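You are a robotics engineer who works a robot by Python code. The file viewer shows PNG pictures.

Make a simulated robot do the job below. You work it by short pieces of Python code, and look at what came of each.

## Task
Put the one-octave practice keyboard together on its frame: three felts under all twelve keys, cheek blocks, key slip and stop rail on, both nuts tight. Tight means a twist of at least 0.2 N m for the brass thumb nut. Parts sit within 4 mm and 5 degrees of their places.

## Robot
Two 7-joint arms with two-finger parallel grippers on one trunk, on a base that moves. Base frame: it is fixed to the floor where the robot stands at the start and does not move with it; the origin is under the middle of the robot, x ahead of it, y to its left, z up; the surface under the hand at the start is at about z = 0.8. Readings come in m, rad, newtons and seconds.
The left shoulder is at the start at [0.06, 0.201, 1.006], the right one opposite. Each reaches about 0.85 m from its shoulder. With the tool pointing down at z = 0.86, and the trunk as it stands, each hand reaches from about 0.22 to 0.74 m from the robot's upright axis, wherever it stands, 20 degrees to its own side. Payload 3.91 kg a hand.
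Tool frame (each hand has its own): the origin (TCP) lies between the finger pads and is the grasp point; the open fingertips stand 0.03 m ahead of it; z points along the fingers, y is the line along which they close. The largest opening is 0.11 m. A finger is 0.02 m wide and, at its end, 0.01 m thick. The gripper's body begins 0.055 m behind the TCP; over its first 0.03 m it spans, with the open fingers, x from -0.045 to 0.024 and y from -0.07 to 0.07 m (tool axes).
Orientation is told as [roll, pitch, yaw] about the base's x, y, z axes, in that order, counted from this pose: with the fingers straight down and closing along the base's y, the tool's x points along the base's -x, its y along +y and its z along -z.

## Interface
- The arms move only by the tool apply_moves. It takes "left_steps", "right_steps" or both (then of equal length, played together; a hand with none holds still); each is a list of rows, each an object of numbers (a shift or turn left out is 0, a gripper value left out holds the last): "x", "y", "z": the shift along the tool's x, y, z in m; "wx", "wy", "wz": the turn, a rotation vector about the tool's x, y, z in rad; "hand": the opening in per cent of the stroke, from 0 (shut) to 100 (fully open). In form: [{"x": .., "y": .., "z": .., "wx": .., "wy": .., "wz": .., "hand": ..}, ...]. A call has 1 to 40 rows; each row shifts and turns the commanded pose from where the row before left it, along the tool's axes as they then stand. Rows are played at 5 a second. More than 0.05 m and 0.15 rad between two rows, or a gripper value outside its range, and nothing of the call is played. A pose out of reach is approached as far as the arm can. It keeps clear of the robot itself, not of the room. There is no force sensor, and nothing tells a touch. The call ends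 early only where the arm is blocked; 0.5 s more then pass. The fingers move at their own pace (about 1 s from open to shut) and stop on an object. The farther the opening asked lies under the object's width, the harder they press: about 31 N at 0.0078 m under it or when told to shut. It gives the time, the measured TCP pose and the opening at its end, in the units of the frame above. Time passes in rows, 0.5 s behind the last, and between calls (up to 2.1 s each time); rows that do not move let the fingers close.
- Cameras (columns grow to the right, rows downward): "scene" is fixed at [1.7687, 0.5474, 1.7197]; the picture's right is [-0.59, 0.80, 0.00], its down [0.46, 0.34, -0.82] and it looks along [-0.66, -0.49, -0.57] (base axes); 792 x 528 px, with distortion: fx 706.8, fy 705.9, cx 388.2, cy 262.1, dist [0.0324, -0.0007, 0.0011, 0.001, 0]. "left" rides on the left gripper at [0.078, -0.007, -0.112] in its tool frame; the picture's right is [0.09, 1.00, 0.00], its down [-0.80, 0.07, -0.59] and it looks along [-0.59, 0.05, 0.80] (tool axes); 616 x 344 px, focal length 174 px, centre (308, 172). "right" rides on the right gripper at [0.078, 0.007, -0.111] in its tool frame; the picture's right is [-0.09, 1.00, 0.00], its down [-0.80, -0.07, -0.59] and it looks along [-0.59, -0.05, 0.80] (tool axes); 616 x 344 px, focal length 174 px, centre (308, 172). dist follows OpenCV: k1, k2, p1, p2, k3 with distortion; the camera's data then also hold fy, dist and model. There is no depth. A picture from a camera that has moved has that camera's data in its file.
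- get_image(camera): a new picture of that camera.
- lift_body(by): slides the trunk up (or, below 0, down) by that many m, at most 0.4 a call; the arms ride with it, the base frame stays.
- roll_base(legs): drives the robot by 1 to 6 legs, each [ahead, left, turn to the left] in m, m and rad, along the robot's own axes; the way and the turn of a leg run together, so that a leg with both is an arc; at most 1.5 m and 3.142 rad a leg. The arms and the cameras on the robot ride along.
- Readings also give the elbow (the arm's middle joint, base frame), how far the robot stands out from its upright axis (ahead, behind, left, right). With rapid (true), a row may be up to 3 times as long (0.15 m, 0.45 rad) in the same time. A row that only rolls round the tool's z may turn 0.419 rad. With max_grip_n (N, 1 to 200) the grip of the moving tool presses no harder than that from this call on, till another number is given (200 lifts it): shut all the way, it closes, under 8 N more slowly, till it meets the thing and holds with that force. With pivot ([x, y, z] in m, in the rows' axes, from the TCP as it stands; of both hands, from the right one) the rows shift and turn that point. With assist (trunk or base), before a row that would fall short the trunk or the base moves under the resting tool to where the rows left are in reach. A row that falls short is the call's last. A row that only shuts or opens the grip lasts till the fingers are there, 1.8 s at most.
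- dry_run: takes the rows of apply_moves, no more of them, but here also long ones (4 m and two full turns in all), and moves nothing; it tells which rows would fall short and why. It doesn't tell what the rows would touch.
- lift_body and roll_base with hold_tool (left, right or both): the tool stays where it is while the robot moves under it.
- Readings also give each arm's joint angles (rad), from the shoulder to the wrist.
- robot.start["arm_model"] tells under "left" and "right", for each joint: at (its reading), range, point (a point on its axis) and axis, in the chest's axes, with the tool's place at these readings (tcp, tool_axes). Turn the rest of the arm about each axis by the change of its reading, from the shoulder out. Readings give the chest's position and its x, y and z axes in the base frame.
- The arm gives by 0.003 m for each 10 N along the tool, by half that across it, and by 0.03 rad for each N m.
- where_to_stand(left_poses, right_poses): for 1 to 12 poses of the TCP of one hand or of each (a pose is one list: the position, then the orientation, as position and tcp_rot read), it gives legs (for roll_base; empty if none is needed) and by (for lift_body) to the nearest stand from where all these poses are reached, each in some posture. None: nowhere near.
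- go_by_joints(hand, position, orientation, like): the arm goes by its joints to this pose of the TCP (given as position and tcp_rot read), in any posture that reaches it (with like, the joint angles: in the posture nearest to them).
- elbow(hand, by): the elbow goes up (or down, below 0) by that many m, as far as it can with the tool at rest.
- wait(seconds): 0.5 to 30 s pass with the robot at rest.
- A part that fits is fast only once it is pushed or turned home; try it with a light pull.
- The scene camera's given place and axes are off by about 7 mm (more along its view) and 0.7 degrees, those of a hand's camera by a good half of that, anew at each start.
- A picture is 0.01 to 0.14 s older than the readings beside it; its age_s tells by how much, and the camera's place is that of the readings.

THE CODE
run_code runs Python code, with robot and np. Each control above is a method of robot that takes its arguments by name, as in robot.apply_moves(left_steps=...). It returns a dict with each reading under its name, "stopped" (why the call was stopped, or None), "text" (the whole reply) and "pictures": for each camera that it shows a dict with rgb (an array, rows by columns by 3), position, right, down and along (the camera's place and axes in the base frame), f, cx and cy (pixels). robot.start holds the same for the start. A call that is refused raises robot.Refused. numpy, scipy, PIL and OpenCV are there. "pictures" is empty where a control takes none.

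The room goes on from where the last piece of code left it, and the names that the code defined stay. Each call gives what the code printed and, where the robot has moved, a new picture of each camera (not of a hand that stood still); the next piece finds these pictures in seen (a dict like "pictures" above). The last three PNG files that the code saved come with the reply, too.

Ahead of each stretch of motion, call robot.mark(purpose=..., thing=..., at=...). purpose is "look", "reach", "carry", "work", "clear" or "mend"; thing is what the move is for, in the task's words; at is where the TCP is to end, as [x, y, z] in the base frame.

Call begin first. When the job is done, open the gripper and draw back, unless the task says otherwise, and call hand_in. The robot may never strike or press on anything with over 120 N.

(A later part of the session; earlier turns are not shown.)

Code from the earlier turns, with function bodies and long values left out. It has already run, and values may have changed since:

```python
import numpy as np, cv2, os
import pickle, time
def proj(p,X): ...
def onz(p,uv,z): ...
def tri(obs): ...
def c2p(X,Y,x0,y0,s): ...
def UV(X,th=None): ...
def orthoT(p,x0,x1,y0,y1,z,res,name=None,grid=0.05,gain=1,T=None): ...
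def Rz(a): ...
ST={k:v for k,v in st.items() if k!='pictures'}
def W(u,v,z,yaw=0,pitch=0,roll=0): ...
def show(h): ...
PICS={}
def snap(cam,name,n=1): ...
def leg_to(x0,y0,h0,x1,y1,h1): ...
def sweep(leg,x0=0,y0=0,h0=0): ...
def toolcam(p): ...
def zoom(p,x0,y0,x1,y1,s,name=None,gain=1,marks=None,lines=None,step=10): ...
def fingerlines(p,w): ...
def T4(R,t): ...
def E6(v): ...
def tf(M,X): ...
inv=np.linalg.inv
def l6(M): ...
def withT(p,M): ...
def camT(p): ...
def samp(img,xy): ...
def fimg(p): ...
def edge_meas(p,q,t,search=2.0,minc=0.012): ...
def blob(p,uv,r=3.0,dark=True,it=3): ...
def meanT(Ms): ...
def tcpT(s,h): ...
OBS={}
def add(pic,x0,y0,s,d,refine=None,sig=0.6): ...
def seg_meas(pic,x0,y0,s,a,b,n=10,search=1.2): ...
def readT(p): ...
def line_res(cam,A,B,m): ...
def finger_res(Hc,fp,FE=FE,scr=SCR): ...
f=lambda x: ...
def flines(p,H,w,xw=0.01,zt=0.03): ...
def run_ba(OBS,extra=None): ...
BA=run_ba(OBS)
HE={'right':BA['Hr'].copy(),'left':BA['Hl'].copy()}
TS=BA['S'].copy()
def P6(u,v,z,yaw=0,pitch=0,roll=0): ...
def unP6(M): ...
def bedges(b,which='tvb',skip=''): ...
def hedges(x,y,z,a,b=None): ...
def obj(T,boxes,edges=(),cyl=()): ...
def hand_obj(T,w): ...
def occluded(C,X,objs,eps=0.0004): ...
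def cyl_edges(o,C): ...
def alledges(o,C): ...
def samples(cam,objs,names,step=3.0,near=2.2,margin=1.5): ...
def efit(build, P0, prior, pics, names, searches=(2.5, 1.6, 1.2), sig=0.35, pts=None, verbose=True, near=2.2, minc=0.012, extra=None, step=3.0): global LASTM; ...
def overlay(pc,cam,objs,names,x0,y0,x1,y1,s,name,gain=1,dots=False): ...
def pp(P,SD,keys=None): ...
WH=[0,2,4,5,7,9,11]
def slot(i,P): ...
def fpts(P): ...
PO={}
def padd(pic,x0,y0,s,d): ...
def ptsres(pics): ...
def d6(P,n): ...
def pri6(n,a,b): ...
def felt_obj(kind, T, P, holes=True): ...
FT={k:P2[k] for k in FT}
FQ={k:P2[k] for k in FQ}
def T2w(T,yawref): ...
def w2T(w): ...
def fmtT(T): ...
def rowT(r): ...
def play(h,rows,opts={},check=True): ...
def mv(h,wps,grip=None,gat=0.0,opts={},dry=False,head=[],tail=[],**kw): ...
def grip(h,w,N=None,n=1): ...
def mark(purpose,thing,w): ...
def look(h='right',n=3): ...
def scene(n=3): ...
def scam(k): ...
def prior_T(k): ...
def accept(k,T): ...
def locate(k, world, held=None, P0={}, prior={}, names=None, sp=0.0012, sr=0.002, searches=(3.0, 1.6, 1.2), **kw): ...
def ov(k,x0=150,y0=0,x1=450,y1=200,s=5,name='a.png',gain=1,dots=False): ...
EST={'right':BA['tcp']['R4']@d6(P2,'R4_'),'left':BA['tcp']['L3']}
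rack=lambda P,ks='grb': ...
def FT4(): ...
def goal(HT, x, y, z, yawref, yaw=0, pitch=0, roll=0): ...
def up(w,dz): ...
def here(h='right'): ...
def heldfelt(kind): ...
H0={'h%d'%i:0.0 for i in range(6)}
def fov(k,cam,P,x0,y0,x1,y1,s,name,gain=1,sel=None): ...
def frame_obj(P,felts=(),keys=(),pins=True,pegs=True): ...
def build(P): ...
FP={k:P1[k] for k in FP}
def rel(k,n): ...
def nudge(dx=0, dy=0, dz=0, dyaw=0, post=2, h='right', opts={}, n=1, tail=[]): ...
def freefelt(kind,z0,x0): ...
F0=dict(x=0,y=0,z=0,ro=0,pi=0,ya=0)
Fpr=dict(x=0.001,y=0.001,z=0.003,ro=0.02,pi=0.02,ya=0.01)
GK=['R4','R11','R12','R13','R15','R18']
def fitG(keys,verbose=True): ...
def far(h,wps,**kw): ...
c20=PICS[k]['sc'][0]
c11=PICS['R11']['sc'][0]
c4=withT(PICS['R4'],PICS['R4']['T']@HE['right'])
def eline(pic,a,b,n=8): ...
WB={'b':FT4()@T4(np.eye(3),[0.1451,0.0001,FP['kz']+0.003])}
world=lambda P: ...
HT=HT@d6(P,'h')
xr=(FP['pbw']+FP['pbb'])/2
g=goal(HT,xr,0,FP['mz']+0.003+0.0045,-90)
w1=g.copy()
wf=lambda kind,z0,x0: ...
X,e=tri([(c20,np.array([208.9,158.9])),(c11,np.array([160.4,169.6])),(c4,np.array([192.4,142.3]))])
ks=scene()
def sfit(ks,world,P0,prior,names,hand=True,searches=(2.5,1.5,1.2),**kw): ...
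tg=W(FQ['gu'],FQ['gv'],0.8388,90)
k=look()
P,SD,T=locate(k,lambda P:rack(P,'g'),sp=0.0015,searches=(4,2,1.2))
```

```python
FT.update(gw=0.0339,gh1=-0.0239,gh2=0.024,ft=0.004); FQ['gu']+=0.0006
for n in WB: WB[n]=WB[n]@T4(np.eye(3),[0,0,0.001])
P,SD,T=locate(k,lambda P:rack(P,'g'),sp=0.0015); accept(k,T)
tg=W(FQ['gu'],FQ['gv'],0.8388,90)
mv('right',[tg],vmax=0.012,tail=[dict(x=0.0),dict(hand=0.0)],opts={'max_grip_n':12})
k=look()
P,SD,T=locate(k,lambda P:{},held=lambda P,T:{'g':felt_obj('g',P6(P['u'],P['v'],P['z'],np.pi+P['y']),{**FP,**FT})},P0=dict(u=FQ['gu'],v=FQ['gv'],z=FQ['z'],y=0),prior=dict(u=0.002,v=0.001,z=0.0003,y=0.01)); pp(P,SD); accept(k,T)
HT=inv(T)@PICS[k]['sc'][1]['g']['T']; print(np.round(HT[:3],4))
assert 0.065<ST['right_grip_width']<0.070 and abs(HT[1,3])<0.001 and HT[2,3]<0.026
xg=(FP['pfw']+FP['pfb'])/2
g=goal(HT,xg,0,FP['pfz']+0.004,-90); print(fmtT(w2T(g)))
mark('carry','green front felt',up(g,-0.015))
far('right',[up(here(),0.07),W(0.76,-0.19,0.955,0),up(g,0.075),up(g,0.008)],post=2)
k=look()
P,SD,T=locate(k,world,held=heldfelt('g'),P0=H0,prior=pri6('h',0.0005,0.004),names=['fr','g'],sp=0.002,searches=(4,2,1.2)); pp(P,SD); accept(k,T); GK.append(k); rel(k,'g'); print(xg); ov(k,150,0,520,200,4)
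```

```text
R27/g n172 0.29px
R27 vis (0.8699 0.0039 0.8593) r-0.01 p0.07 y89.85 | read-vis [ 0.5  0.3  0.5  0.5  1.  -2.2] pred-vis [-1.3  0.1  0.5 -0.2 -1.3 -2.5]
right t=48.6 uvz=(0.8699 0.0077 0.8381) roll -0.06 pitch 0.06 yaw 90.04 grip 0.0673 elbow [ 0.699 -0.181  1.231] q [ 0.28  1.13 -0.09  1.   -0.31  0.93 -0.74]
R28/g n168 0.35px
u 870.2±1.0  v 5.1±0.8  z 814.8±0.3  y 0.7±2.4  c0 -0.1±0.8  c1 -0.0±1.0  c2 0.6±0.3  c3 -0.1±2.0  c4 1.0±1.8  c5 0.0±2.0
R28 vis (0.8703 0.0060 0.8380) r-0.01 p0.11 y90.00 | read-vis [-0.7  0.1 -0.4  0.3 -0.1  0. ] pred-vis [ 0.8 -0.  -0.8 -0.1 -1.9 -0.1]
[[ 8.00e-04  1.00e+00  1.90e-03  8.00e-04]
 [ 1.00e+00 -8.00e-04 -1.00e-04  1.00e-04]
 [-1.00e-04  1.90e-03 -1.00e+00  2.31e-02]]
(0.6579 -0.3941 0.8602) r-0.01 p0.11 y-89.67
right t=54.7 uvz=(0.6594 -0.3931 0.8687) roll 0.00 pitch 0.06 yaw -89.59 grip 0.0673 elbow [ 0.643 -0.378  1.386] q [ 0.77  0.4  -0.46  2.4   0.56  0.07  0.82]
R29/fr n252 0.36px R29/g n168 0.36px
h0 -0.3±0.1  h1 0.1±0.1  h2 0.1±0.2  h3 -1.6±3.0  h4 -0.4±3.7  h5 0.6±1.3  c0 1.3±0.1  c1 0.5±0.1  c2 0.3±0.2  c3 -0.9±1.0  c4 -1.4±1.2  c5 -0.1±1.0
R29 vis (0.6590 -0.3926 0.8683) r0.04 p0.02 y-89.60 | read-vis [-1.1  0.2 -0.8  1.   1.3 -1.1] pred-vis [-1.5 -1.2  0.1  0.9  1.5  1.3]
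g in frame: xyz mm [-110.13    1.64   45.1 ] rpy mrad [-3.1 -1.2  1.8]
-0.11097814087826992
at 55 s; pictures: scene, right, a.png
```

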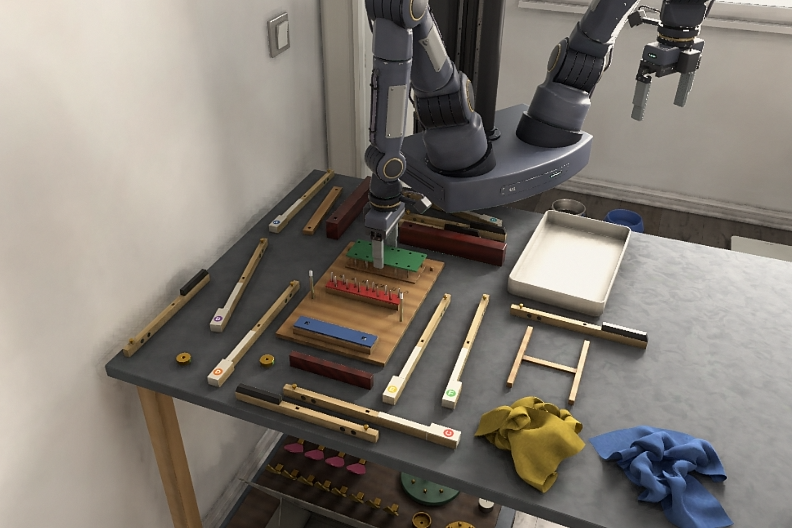

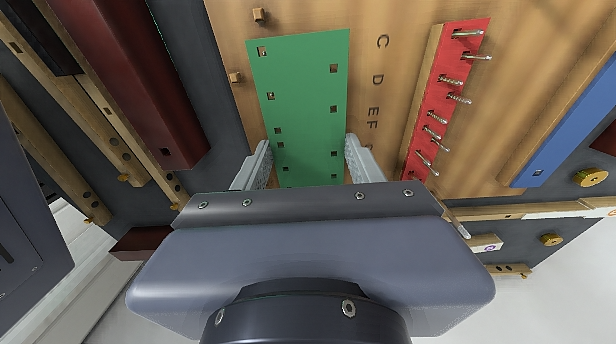

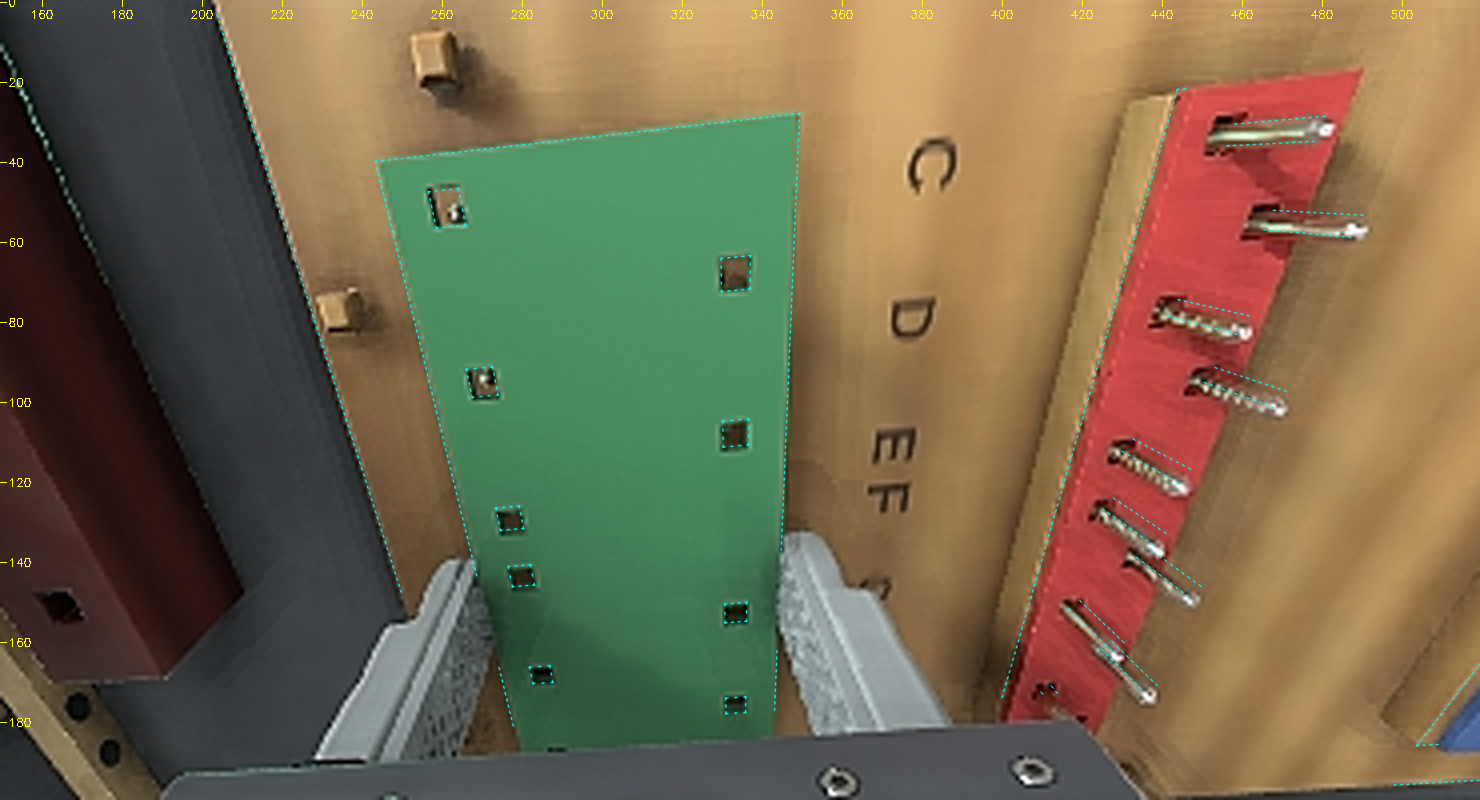

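```python
padd(k,150,0,4,dict(bt0=(1331,128),bt1=(1362,231),bt2=(1248,334),bt3=(1284,410),bt4=(1186,491),bt5=(1162,554),bt6=(1196,603),bt7=(1120,659),bt8=(1152,699),ft0=(454,213),ft2=(484,379)))
def tipres(k,sig=0.5):
    def f(P,sc):
        cam,objs=sc[k]; D=fpts(FP); ks=list(PO[k]); return ((proj(cam,tf(FT4(),[D[n] for n in ks]))-np.array([PO[k][n] for n in ks]))/sig).ravel()
    return f
P,SD,T=locate(k,world,held=heldfelt('g'),P0=H0,prior=pri6('h',0.0005,0.004),names=['fr','g'],sp=0.002,searches=(3,2,1.2),pts=tipres(k,0.35)); pp(P,SD); accept(k,T); rel(k,'g')
print(np.round(tipres(k,1)(P,{k:PICS[k]['sc']}).reshape(-1,2),1).tolist()); ov(k,230,0,510,200,6)
```

```text
R29/fr n252 0.61px R29/g n168 0.36px
h0 -0.3±0.1  h1 0.1±0.1  h2 0.1±0.2  h3 -1.6±3.0  h4 -0.4±3.7  h5 0.6±1.3  c0 1.6±0.1  c1 2.1±0.1  c2 -0.5±0.2  c3 5.6±0.9  c4 -4.6±1.2  c5 -2.5±0.8
R29 vis (0.6607 -0.3923 0.8692) r-0.33 p-0.16 y-89.46 | read-vis [-1.4 -1.5  0.1 -5.5  4.5  1.3] pred-vis [-1.8 -2.8  1.  -5.7  4.7  3.7]
g in frame: xyz mm [-108.61    1.85   45.97] rpy mrad [-6.3  5.3  4.3]
[[-0.4, 1.1], [1.1, 0.3], [0.2, -0.4], [0.5, -0.4], [0.3, -1.4], [-0.1, -1.2], [0.3, -0.2], [-0.5, -0.5], [0.0, 0.3], [-0.3, 1.2], [0.0, -0.6]]
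at 55 s; pictures: a.png
```

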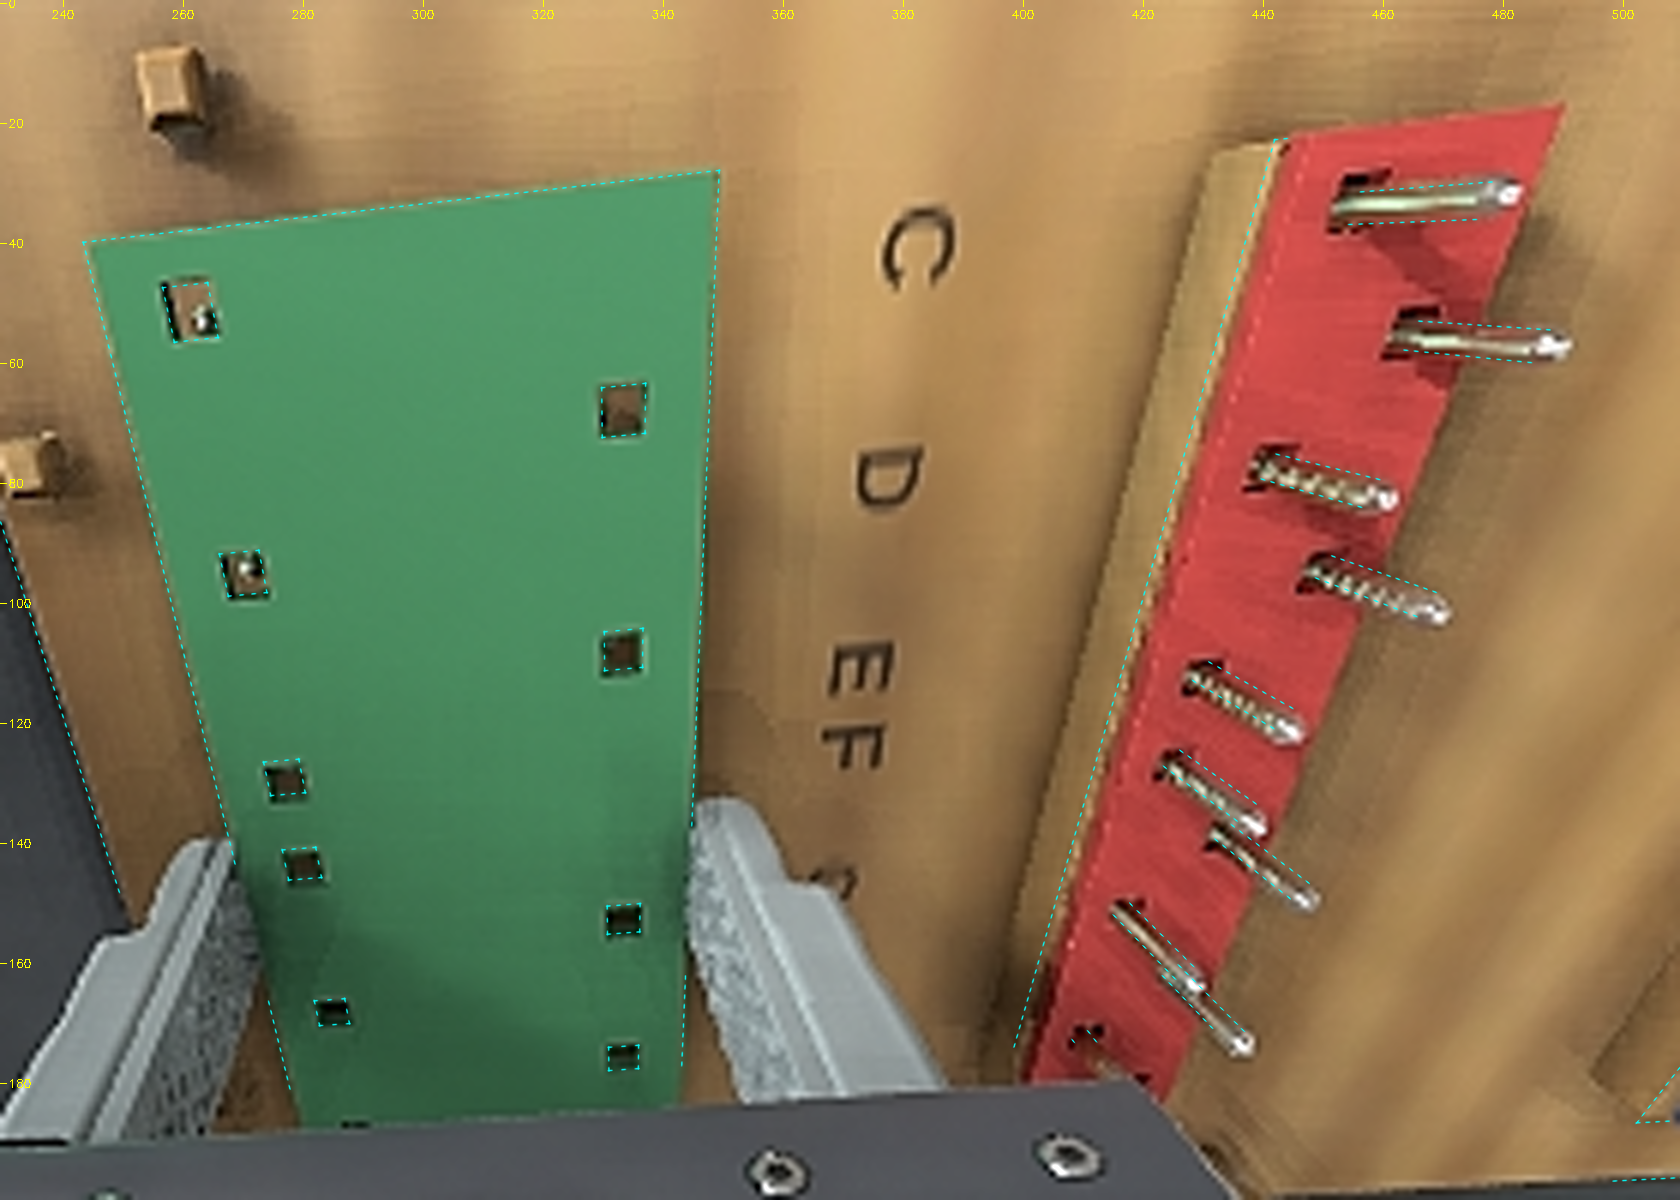

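```python
k29=k
ww=0.164/7
Y0=[0.082-(i+.5)*3*ww/5 for i in range(5)]+[0.082-3*ww-(i+.5)*4*ww/7 for i in range(7)]
FP.pop('pitch',None); FP.update({'y%d'%i:Y0[i] for i in range(12)})
def slot(i,P): return P['y%d'%i]
# slots from the green felt on its rack
def build(P):
    o={'g':felt_obj('g',P6(FQ['gu'],FQ['gv'],FQ['z'],np.pi+FQ['gy']),P)}; out={}
    for kk in ('R4','R20','R27'):
        T=PICS[kk]['T']@d6(P,kk+'_'); out[kk]=(withT(PICS[kk],T@HE['right']),{**o,'hand':hand_obj(T,PICS[kk]['st']['right_grip_width'])})
    return out
pr={**{'y%d'%i:0.001 for i in range(12)},'hs':0.0005,'gw':0.0005,'gh1':0.0005,'gh2':0.0005}
for kk in ('R4','R20','R27'): pr.update(pri6(kk+'_',0.001,0.002))
P0={**FP,**FT,**{n:0.0 for n in pr if '_' in n}}
P2,SD=efit(build,P0,pr,['R4','R20','R27'],['g'],searches=(2.0,1.3)); pp(P2,SD,[n for n in pr if '_' not in n]); print(np.round(np.array(Y0)*1000,1))
```

```text
R4/g n152 0.26px R20/g n152 0.16px R27/g n176 0.37px
y0 75.1±0.1  y1 61.1±0.1  y2 47.0±0.1  y3 33.1±0.2  y4 18.9±0.2  y5 5.2±0.2  y6 -8.2±0.3  y7 -21.5±0.3  y8 -34.9±0.3  y9 -48.5±0.3  y10 -62.2±0.5  y11 -75.3±1.0  hs 5.4±0.1  gw 34.3±0.1  gh1 -24.3±0.1  gh2 23.8±0.1
[ 75.   60.9  46.9  32.8  18.7   5.   -8.4 -21.8 -35.1 -48.5 -61.9 -75.3]
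at 55 s; pictures: none, as the robot has not moved
```

```python
FT.update(hs=0.0054,gw=0.034,gh1=-0.024,gh2=0.024)
VIEWS=['R3','R13','R18','R23','R25','R29']
PICS['R3'].update(T=BA['tcp']['R3'],read=readT(PICS['R3']),w=0.11)
def occl(kk): 
    return {n:dict(o,edges=[],cyl=[]) for n,o in PICS[kk]['sc'][1].items() if n in('r','g','b')} if 'sc' in PICS[kk] else {}
OC={kk:occl(kk) for kk in VIEWS}
def build(P):
    fr=frame_obj(P); out={'S0':(withT(PICS['S0'],TS@d6(P,'S_')),{'fr':fr})}
    for kk in VIEWS:
        T=PICS[kk]['read']@d6(P,kk+'_'); out[kk]=(withT(PICS[kk],T@HE['right']),{'fr':fr,'hand':hand_obj(T,PICS[kk]['w']),**OC[kk]})
    return out
pr={n:0.001 for n in FP if n not in('bx0',) and not(n[0]=='y')}; pr.update(fyaw=0.005,tz=0.0005,pr=0.0002,**pri6('S_',0.0005,0.0003))
P0={**FP,**{'S_%d'%i:0.0 for i in range(6)}}
for kk in VIEWS:
    pr.update(pri6(kk+'_',0.001,0.002)); d=l6(inv(PICS[kk]['read'])@(PICS[kk]['T'] if kk!='R29' else PICS[kk]['read'])); P0.update({kk+'_%d'%i:d[i] for i in range(6)})
t0=time.time(); P1,SD=efit(build,P0,pr,VIEWS+['S0'],['fr'],searches=(2.2,1.2),pts=ptsres(VIEWS+['S0']),step=4.0); print(time.time()-t0); pp(P1,SD,[n for n in pr if '_' not in n])
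for kk in VIEWS: print(kk,np.round([P1[kk+'_%d'%i]*1000 for i in range(6)],1))
sc=build(P1); overlay(k29,*sc[k29],['fr'],200,0,510,200,5,'a.png'); overlay('R25',*sc['R25'],['fr'],60,0,380,200,5,'b.png')
```

```text
R3/fr n297 0.22px R13/fr n483 0.28px R18/fr n493 0.32px R23/fr n287 0.26px R25/fr n402 0.29px R29/fr n195 0.41px S0/fr n251 0.35px
55.867642641067505
fu 768.7±0.4  fv -393.0±0.3  fz 13.6±0.3  fyaw 5.1±0.7  bx1 177.3±0.2  bw 114.8±0.1  bt 9.7±0.3  rw 82.0±0.0  fx0 -147.3±0.2  fx1 -75.8±0.2  mx0 -6.2±0.2  mx1 23.5±0.2  mz 23.8±0.3  kx0 124.5±0.2  kx1 166.2±0.2  kz 23.9±0.3  sx 50.7±0.2  sy 98.6±0.1  sz 79.4±0.4  sr 2.9±0.0  tz 800.3±0.4  pbw 2.7±0.2  pbb 14.9±0.2  pfw -135.3±0.2  pfb -87.0±0.2  pbz 50.8±0.3  pfz 32.9±0.4  pfzb 32.9±0.4  kpx 145.6±0.2  kpy 60.2±0.1  kpz 27.4±0.3  cdx -137.2±0.7  cdz 18.2±1.0  sdx -167.9±0.7  sdy 59.9±0.6  sdz 19.2±0.8  pr 1.6±0.0  kps 4.9±0.1
R3 [ 0.7 -0.5 -0.4 -1.2  2.3 -0. ]
R13 [ 0.5 -1.1  0.1  1.5 -0.6 -0.1]
R18 [ 1.  -0.6 -0.  -2.   1.8  0.5]
R23 [ 0.9 -0.7 -0.  -0.3  0.3  1.1]
R25 [ 0.4  0.7 -0.1 -0.4 -0.2 -0.2]
R29 [ 0.4 -0.   0.5  0.3 -2.   0.7]
at 55 s; pictures: a.png, b.png
```

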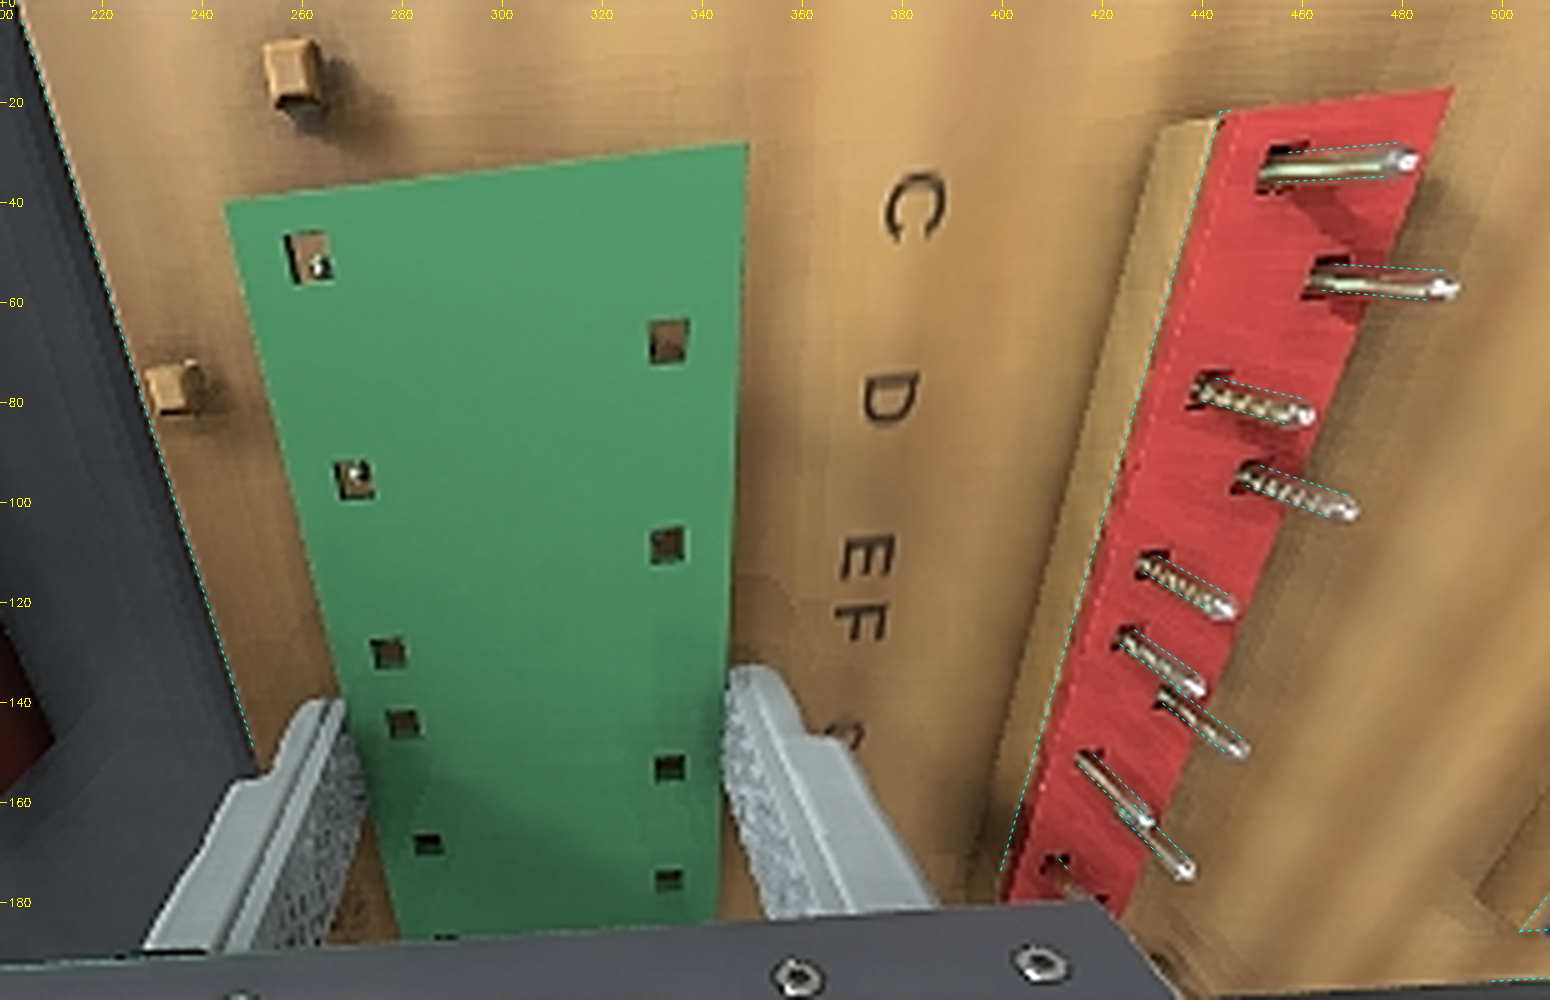

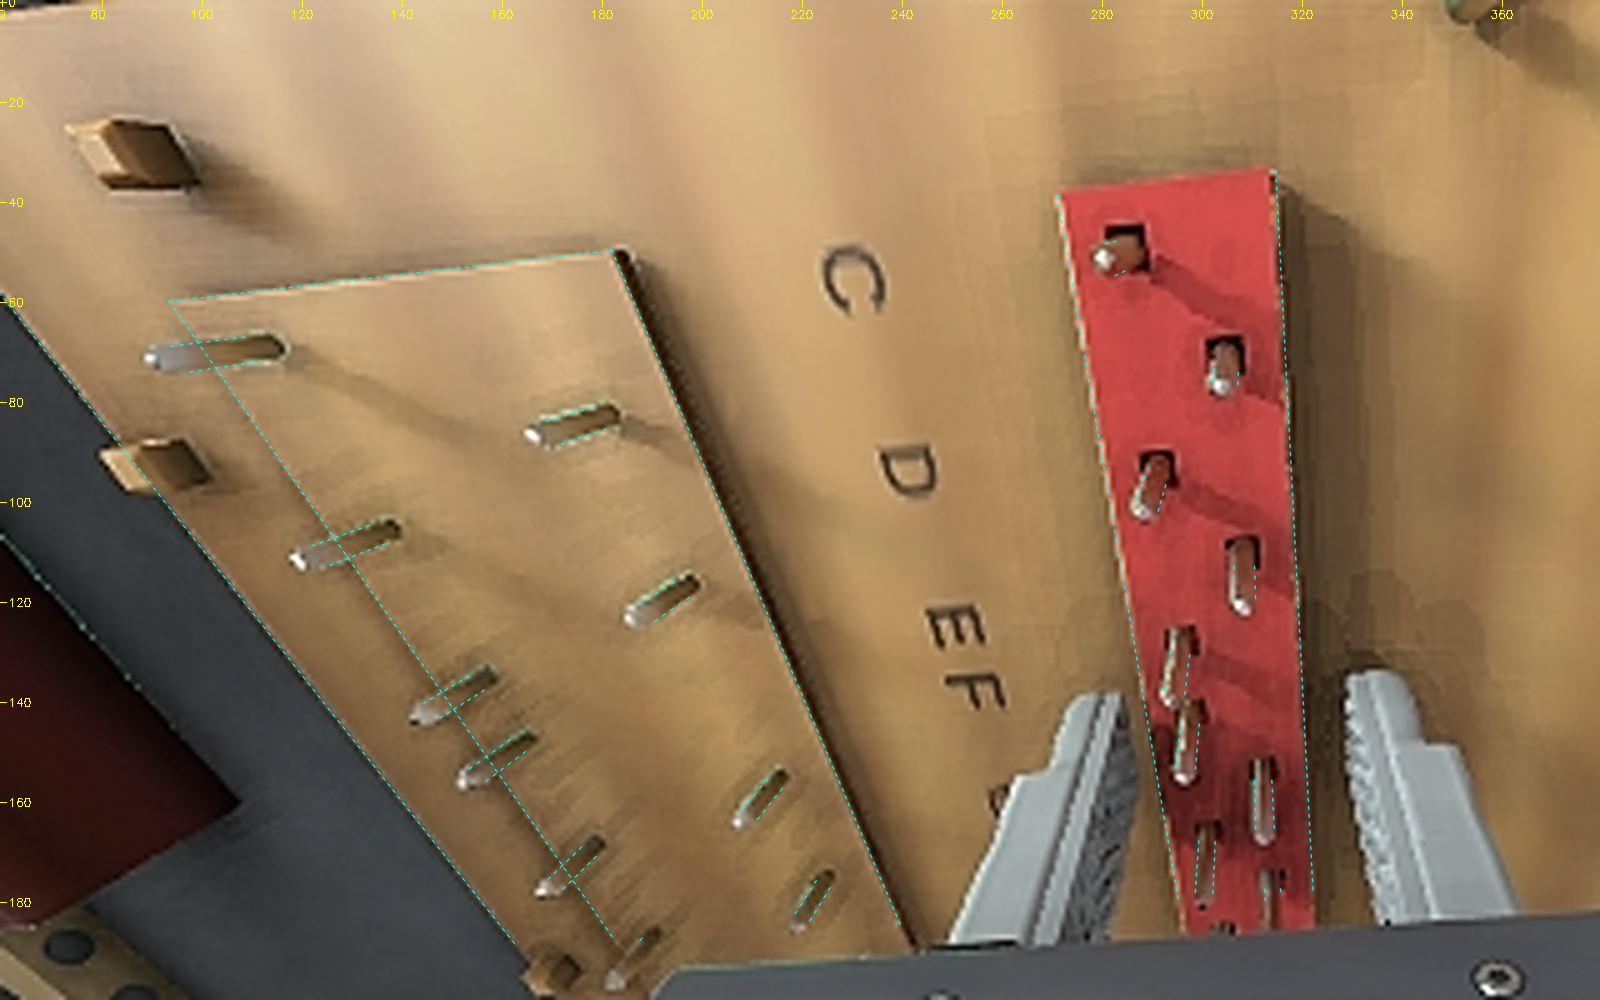

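```python
FP={n:P1[n] for n in FP}
for kk in VIEWS: PICS[kk]['T']=PICS[kk]['read']@d6(P1,kk+'_')
WB['b']=FT4()@T4(np.eye(3),[0.1454,0.0001,FP['kz']+0.004]); WB['r']=FT4()@T4(np.eye(3),[0.0087,0.0005,FP['mz']+0.004])
k=k29
P,SD,T=locate(k,world,held=heldfelt('g'),P0=H0,prior=pri6('h',0.0005,0.004),names=['fr','g'],sp=0.002,searches=(3,2,1.2),pts=tipres(k,0.5)); pp(P,SD); accept(k,T); rel(k,'g')
print(np.round(tipres(k,1)(P,{k:PICS[k]['sc']}).reshape(-1,2),1).tolist())
HT=HT@d6(P,'h'); xg=(FP['pfw']+FP['pfb'])/2; print(xg)
g=goal(HT,xg,0,FP['fz']+0.004+0.0045,-90); g[3:5]=here()[3:5]
w1=g.copy(); w1[2]=here()[2]-0.004
mv('right',[w1,g],vmax=0.005,wmax=0.01,post=1,bmax=0.002)
k=look()
P,SD,T=locate(k,world,held=heldfelt('g'),P0=H0,prior=pri6('h',0.001,0.01),names=['fr','g']); pp(P,SD); accept(k,T); rel(k,'g'); ov(k,200,0,420,200,5)
```

```text
R29/fr n255 0.40px R29/g n174 0.23px
h0 -0.3±0.1  h1 0.3±0.1  h2 -1.0±0.2  h3 -0.7±2.9  h4 1.2±3.5  h5 2.2±1.2  c0 0.8±0.1  c1 0.6±0.1  c2 0.0±0.2  c3 0.2±0.9  c4 -1.8±1.2  c5 0.1±0.8
R29 vis (0.6591 -0.3931 0.8686) r-0.02 p-0.00 y-89.60 | read-vis [-0.6  0.1 -0.5 -0.1  1.7 -1.3] pred-vis [-1.  -1.3  0.4 -0.2  2.   1.1]
g in frame: xyz mm [-109.8     1.6    44.24] rpy mrad [-2.6  1.4  4.7]
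[[0.1, -0.4], [1.2, -0.4], [0.3, -0.3], [0.2, 0.0], [0.2, -0.5], [-0.2, -0.4], [0.2, 0.2], [-0.2, -0.3], [0.3, 0.2], [0.5, 0.4], [1.0, 0.0]]
-0.11113812785079524
right t=56.4 uvz=(0.6577 -0.3948 0.8457) roll -0.06 pitch 0.06 yaw -89.93 grip 0.0673 elbow [ 0.657 -0.4    1.366] q [ 0.97  0.47 -0.26  2.38  0.57 -0.03  0.79]
R30/fr n311 0.40px R30/g n129 0.32px
h0 0.1±0.1  h1 -0.0±0.1  h2 0.0±0.2  h3 0.7±4.9  h4 5.9±6.8  h5 0.4±1.5  c0 0.5±0.1  c1 -0.8±0.1  c2 0.1±0.2  c3 -0.1±0.9  c4 -2.1±1.2  c5 0.4±0.6
R30 vis (0.6567 -0.3950 0.8461) r-0.02 p-0.06 y-89.95 | read-vis [-1.1  0.6  0.2  0.3  3.2  0.6] pred-vis [ 0.2  1.  -0.3  0.   1.  -1.3]
g in frame: xyz mm [-112.12   -0.28   21.76] rpy mrad [-2.9  7.4 -0.9]
at 56 s; pictures: scene, right, a.png
```

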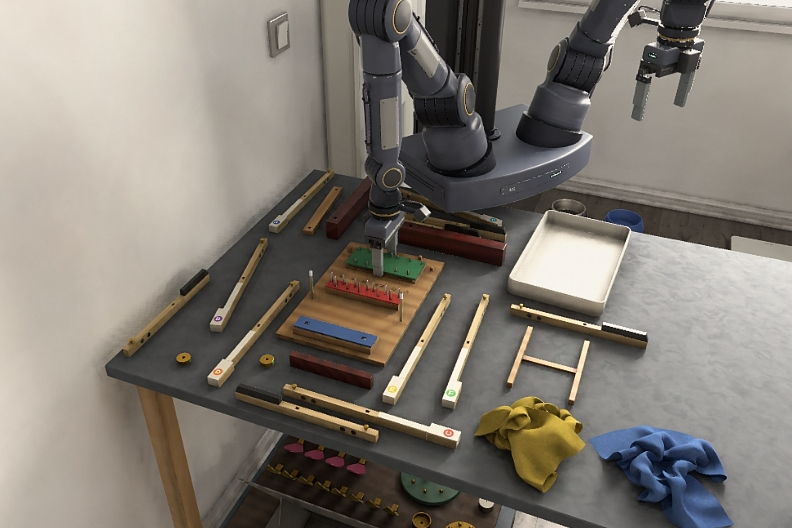

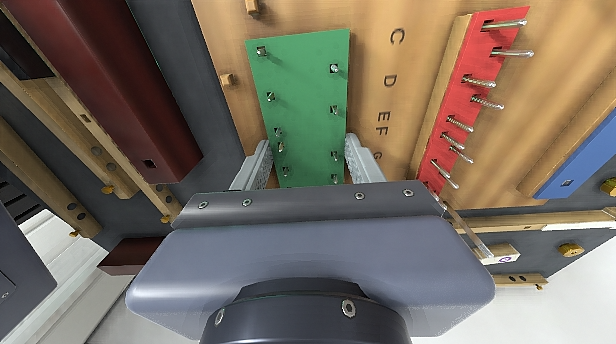

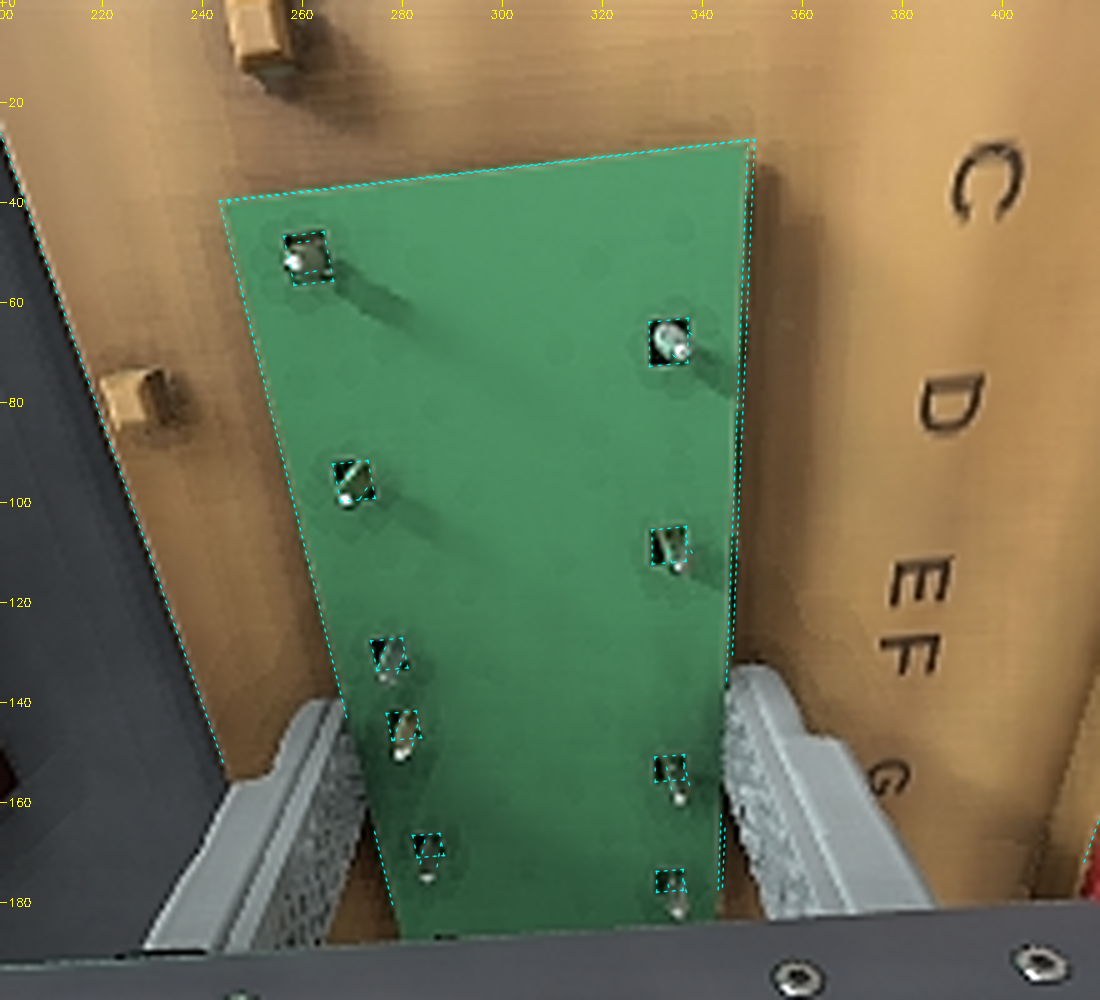

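```python
mark('clear','green front felt',here())
grip('right',0.076,n=1)
k=look()
P,SD,T=locate(k,wf('g',FP['fz']+0.004,xg),P0=F0,prior=Fpr,names=['fr','g']); pp(P,SD,list(Fpr)); accept(k,T); A=rel(k,'g')
WB['g']=FT4()@T4(Rz(P['ya']),[A[0,3],A[1,3],FP['fz']+0.004])
c3=withT(PICS['R3'],PICS['R3']['T']@HE['right']); c13=withT(PICS['R13'],PICS['R13']['T']@HE['right'])
orthoT(scam('S0'),0.66,1.14,-0.30,-0.08,0.819,0.0004,'a.png',grid=0.02)
zoom(PICS['S0'],375,280,500,420,9,'b.png')
zoom(PICS['S0'],225,370,470,460,7,'c.png')
```

```text
right t=57.2 uvz=(0.6569 -0.3956 0.8451) roll -0.17 pitch 0.06 yaw -89.93 grip 0.0768 elbow [ 0.66  -0.407  1.365] q [ 0.98  0.47 -0.25  2.38  0.57 -0.03  0.79]
R31/fr n367 0.39px R31/g n135 0.32px
x -0.7±0.1  y -0.2±0.1  z 0.6±0.3  ro -21.3±5.4  pi 14.6±9.8  ya 0.2±1.8
R31 vis (0.6561 -0.3956 0.8453) r-0.12 p0.01 y-90.04 | read-vis [-0.8  0.9 -0.1  0.4  0.4 -1.8] pred-vis [ 0.6  0.7 -0.9 -1.7 -1.3 -1.6]
g in frame: xyz mm [-111.86   -0.19   18.13] rpy mrad [-21.3  14.6   0.2]
at 57 s; pictures: scene, right, a.png, b.png, c.png
```

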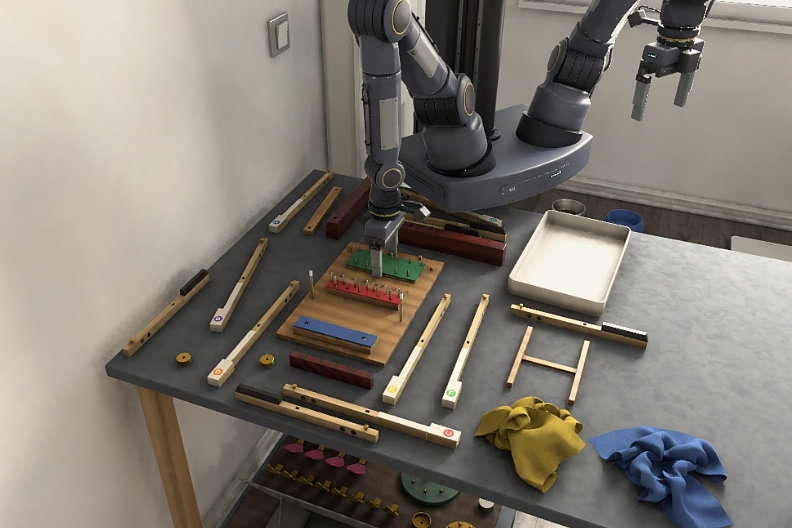

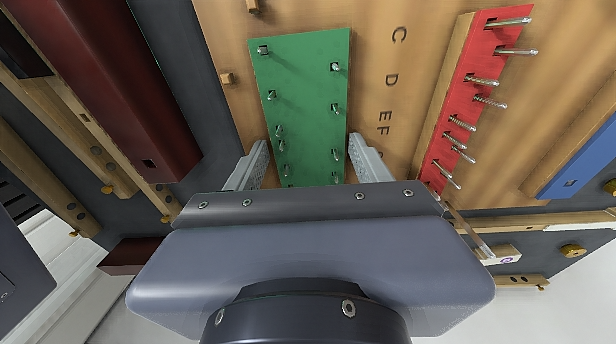

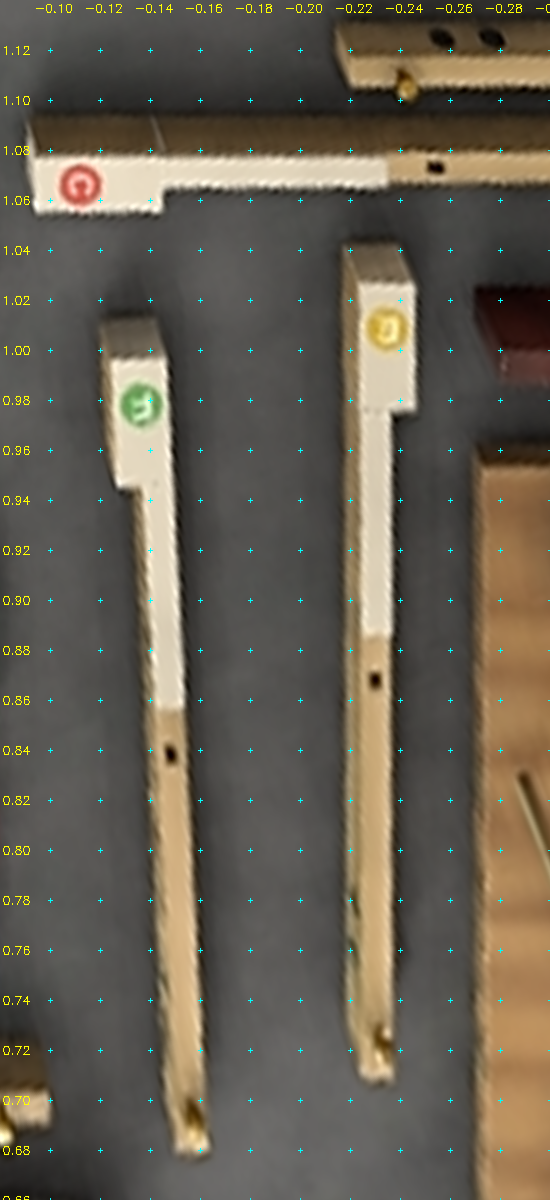

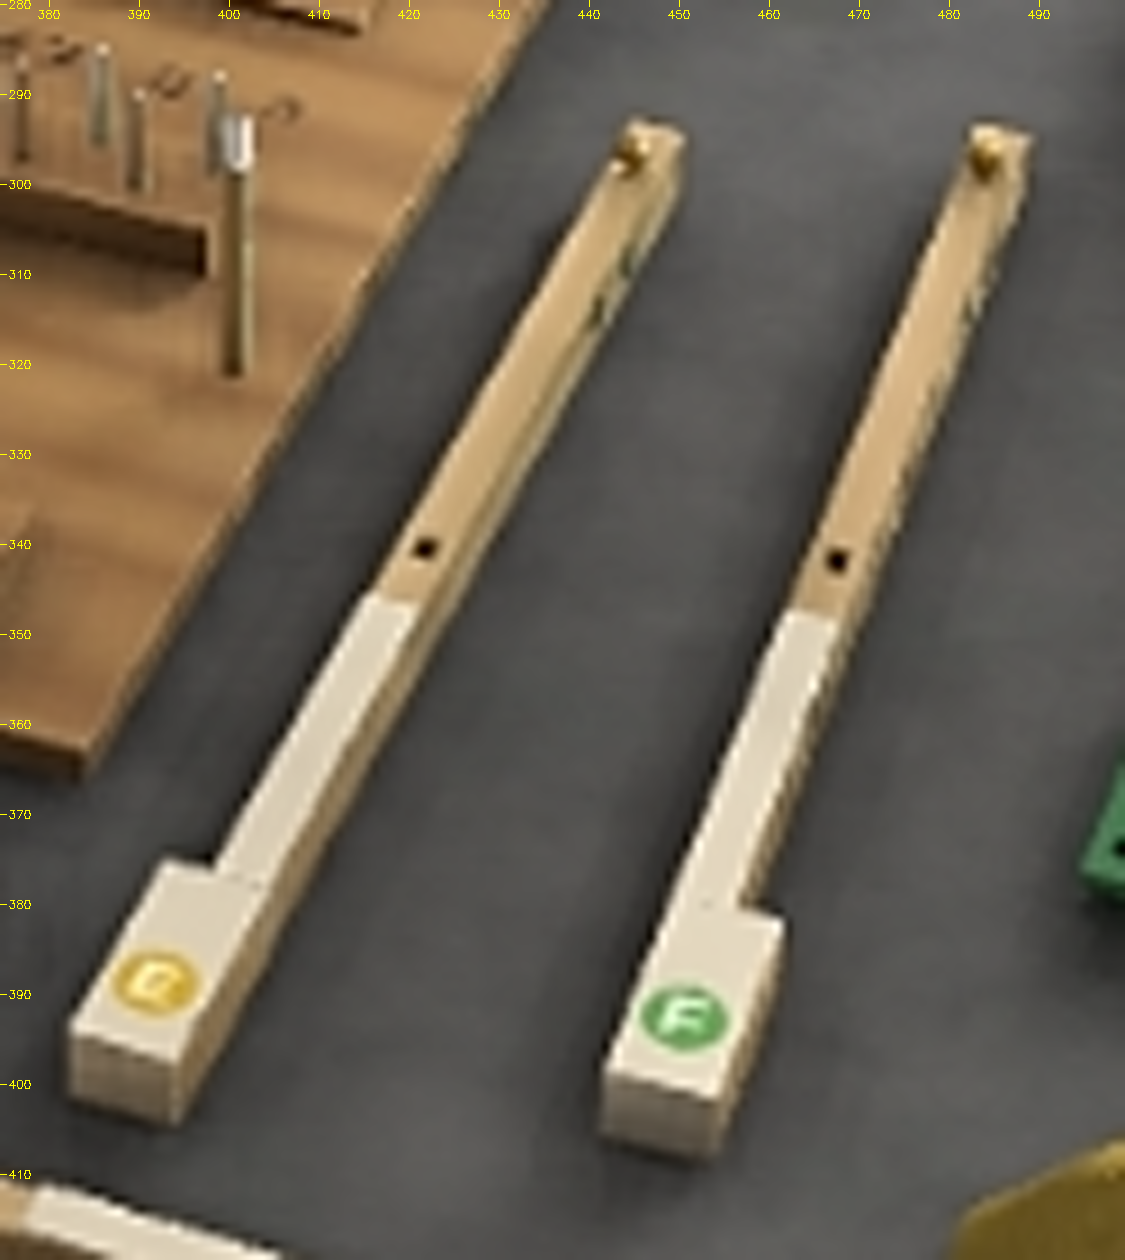

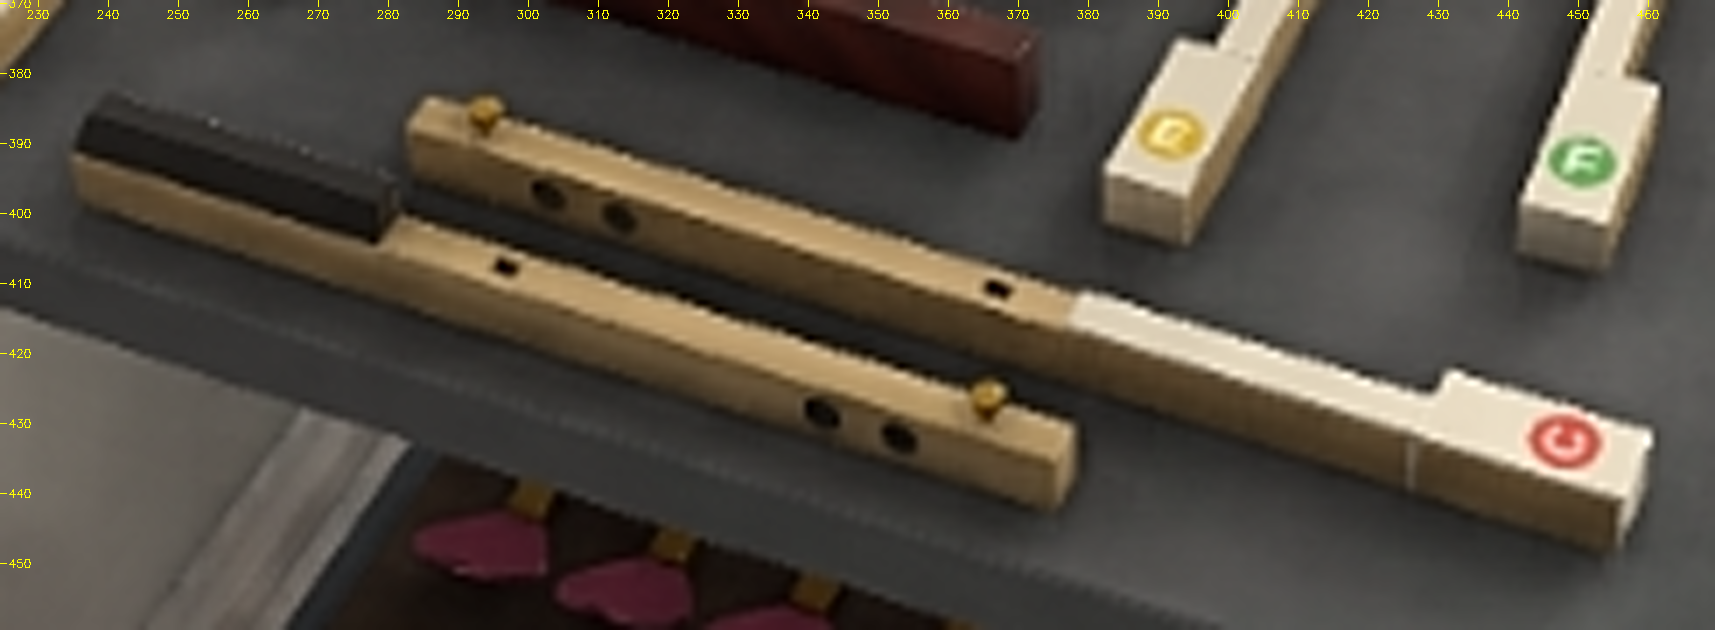

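```python
KP=dict(wf=-0.1615,whl=0.051,wt=-0.018,wr=0.160,kh=0.0175,wth=0.0192,tw=0.006,hw=0.0111,kf=-0.119,kt=-0.034,kr=0.148,bh=0.030,btw=0.005,bw2=0.006,hx=0.0055,hy=0.0045,bsl=0.005)
NAME={'C':0,'D':2,'E':4,'F':5,'G':7,'A':9,'B':11}
def key_obj(n,T,P):
    X,Y,Z=np.eye(3)
    if n in NAME:
        i=NAME[n]; off=0.082-(WH.index(i)+.5)*ww-Y0[i]; xh=P['wf']+P['whl']
        head=(P['wf'],xh,off-P['hw'],off+P['hw'],0,P['wth']); mid=(xh,P['wt'],-P['tw'],P['tw'],0,P['wth']); tail=(P['wt'],P['wr'],-P['tw'],P['tw'],0,P['kh'])
        E=bedges(head,'tbv','X')+bedges(mid,'t','x')+bedges(mid,'b','xX')+bedges(tail,'tbv','x')+hedges(0,0,P['kh'],P['hx'],P['hy'])
        for a,b in ((off-P['hw'],-P['tw']),(P['tw'],off+P['hw'])):
            E.append(([xh,a,P['wth']],[xh,b,P['wth']],Z,X))
        return obj(T,[head,mid,tail],E)
    body=(P['kf'],P['kr'],-P['bw2'],P['bw2'],0,P['kh']); top=(P['kf']+P['bsl'],P['kt'],-P['btw'],P['btw'],P['kh'],P['bh'])
    E=bedges(body,'tbv')+bedges(top,'t')+hedges(0,0,P['kh'],P['hx'],P['hy'])+[([P['kt'],-P['btw'],P['kh']],[P['kt'],P['btw'],P['kh']],X,X)]
    return obj(T,[body,top],E)
# origin = balance hole, yaw = direction of the tail
KQ={'E':[0.8657,-0.2305,178+2],'F':[0.8358,-0.1488,185],'D':[0.9452,-0.5431,180.3],'C':[1.071,-0.2535,-90],'B':[0.821,-0.657,192],'A':[0.4538,-0.7006,179],'G':[0.3553,-0.3621,-100],
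    'k1':[0.6931,0.047,-90],'k2':[0.4328,-0.2974,-90],'k3':[0.467,-0.357,-90],'k4':[1.112,-0.367,90],'k5':[0.953,-0.740,0]}
for n,pt in (('C','Ch'),('B','Bh'),('k5','k5h')): KQ[n][:2]=UV(onz(scam('S0'),OBS['S0',pt][0],0.8177)[0])[:2]
KQ['k4'][:2]=UV(onz(scam('S0'),c2p(506,266,225,370,7),0.8177)[0])[:2]
KQ['k3'][:2]=UV(onz(BA['cams']['L0'],OBS['L0','k3h'][0],0.8177)[0])[:2]
for n in KQ: KQ[n][2]=np.radians(KQ[n][2])
print({n:np.round(v[:2],4).tolist() for n,v in KQ.items()})
TZ=0.8001
def kT(n,P): return P6(P[n+'u'],P[n+'v'],TZ,P[n+'y'])
KF={n+a:KQ[n][j] for n in KQ for j,a in enumerate('uvy')}
o={n:key_obj(n,kT(n,KF),KP) for n in KQ}
overlay('S0',scam('S0'),o,list(o),110,160,400,400,5,'a.png'); overlay('S0',scam('S0'),o,list(o),225,170,660,460,4,'b.png')
```

```text
{'E': [0.8657, -0.2305], 'F': [0.8358, -0.1488], 'D': [0.9452, -0.5431], 'C': [1.0719, -0.2546], 'B': [0.8208, -0.6554], 'A': [0.4538, -0.7006], 'G': [0.3553, -0.3621], 'k1': [0.6931, 0.047], 'k2': [0.4328, -0.2974], 'k3': [0.4677, -0.3499], 'k4': [1.1106, -0.3685], 'k5': [0.9533, -0.7383]}
at 57 s; pictures: a.png, b.png
```

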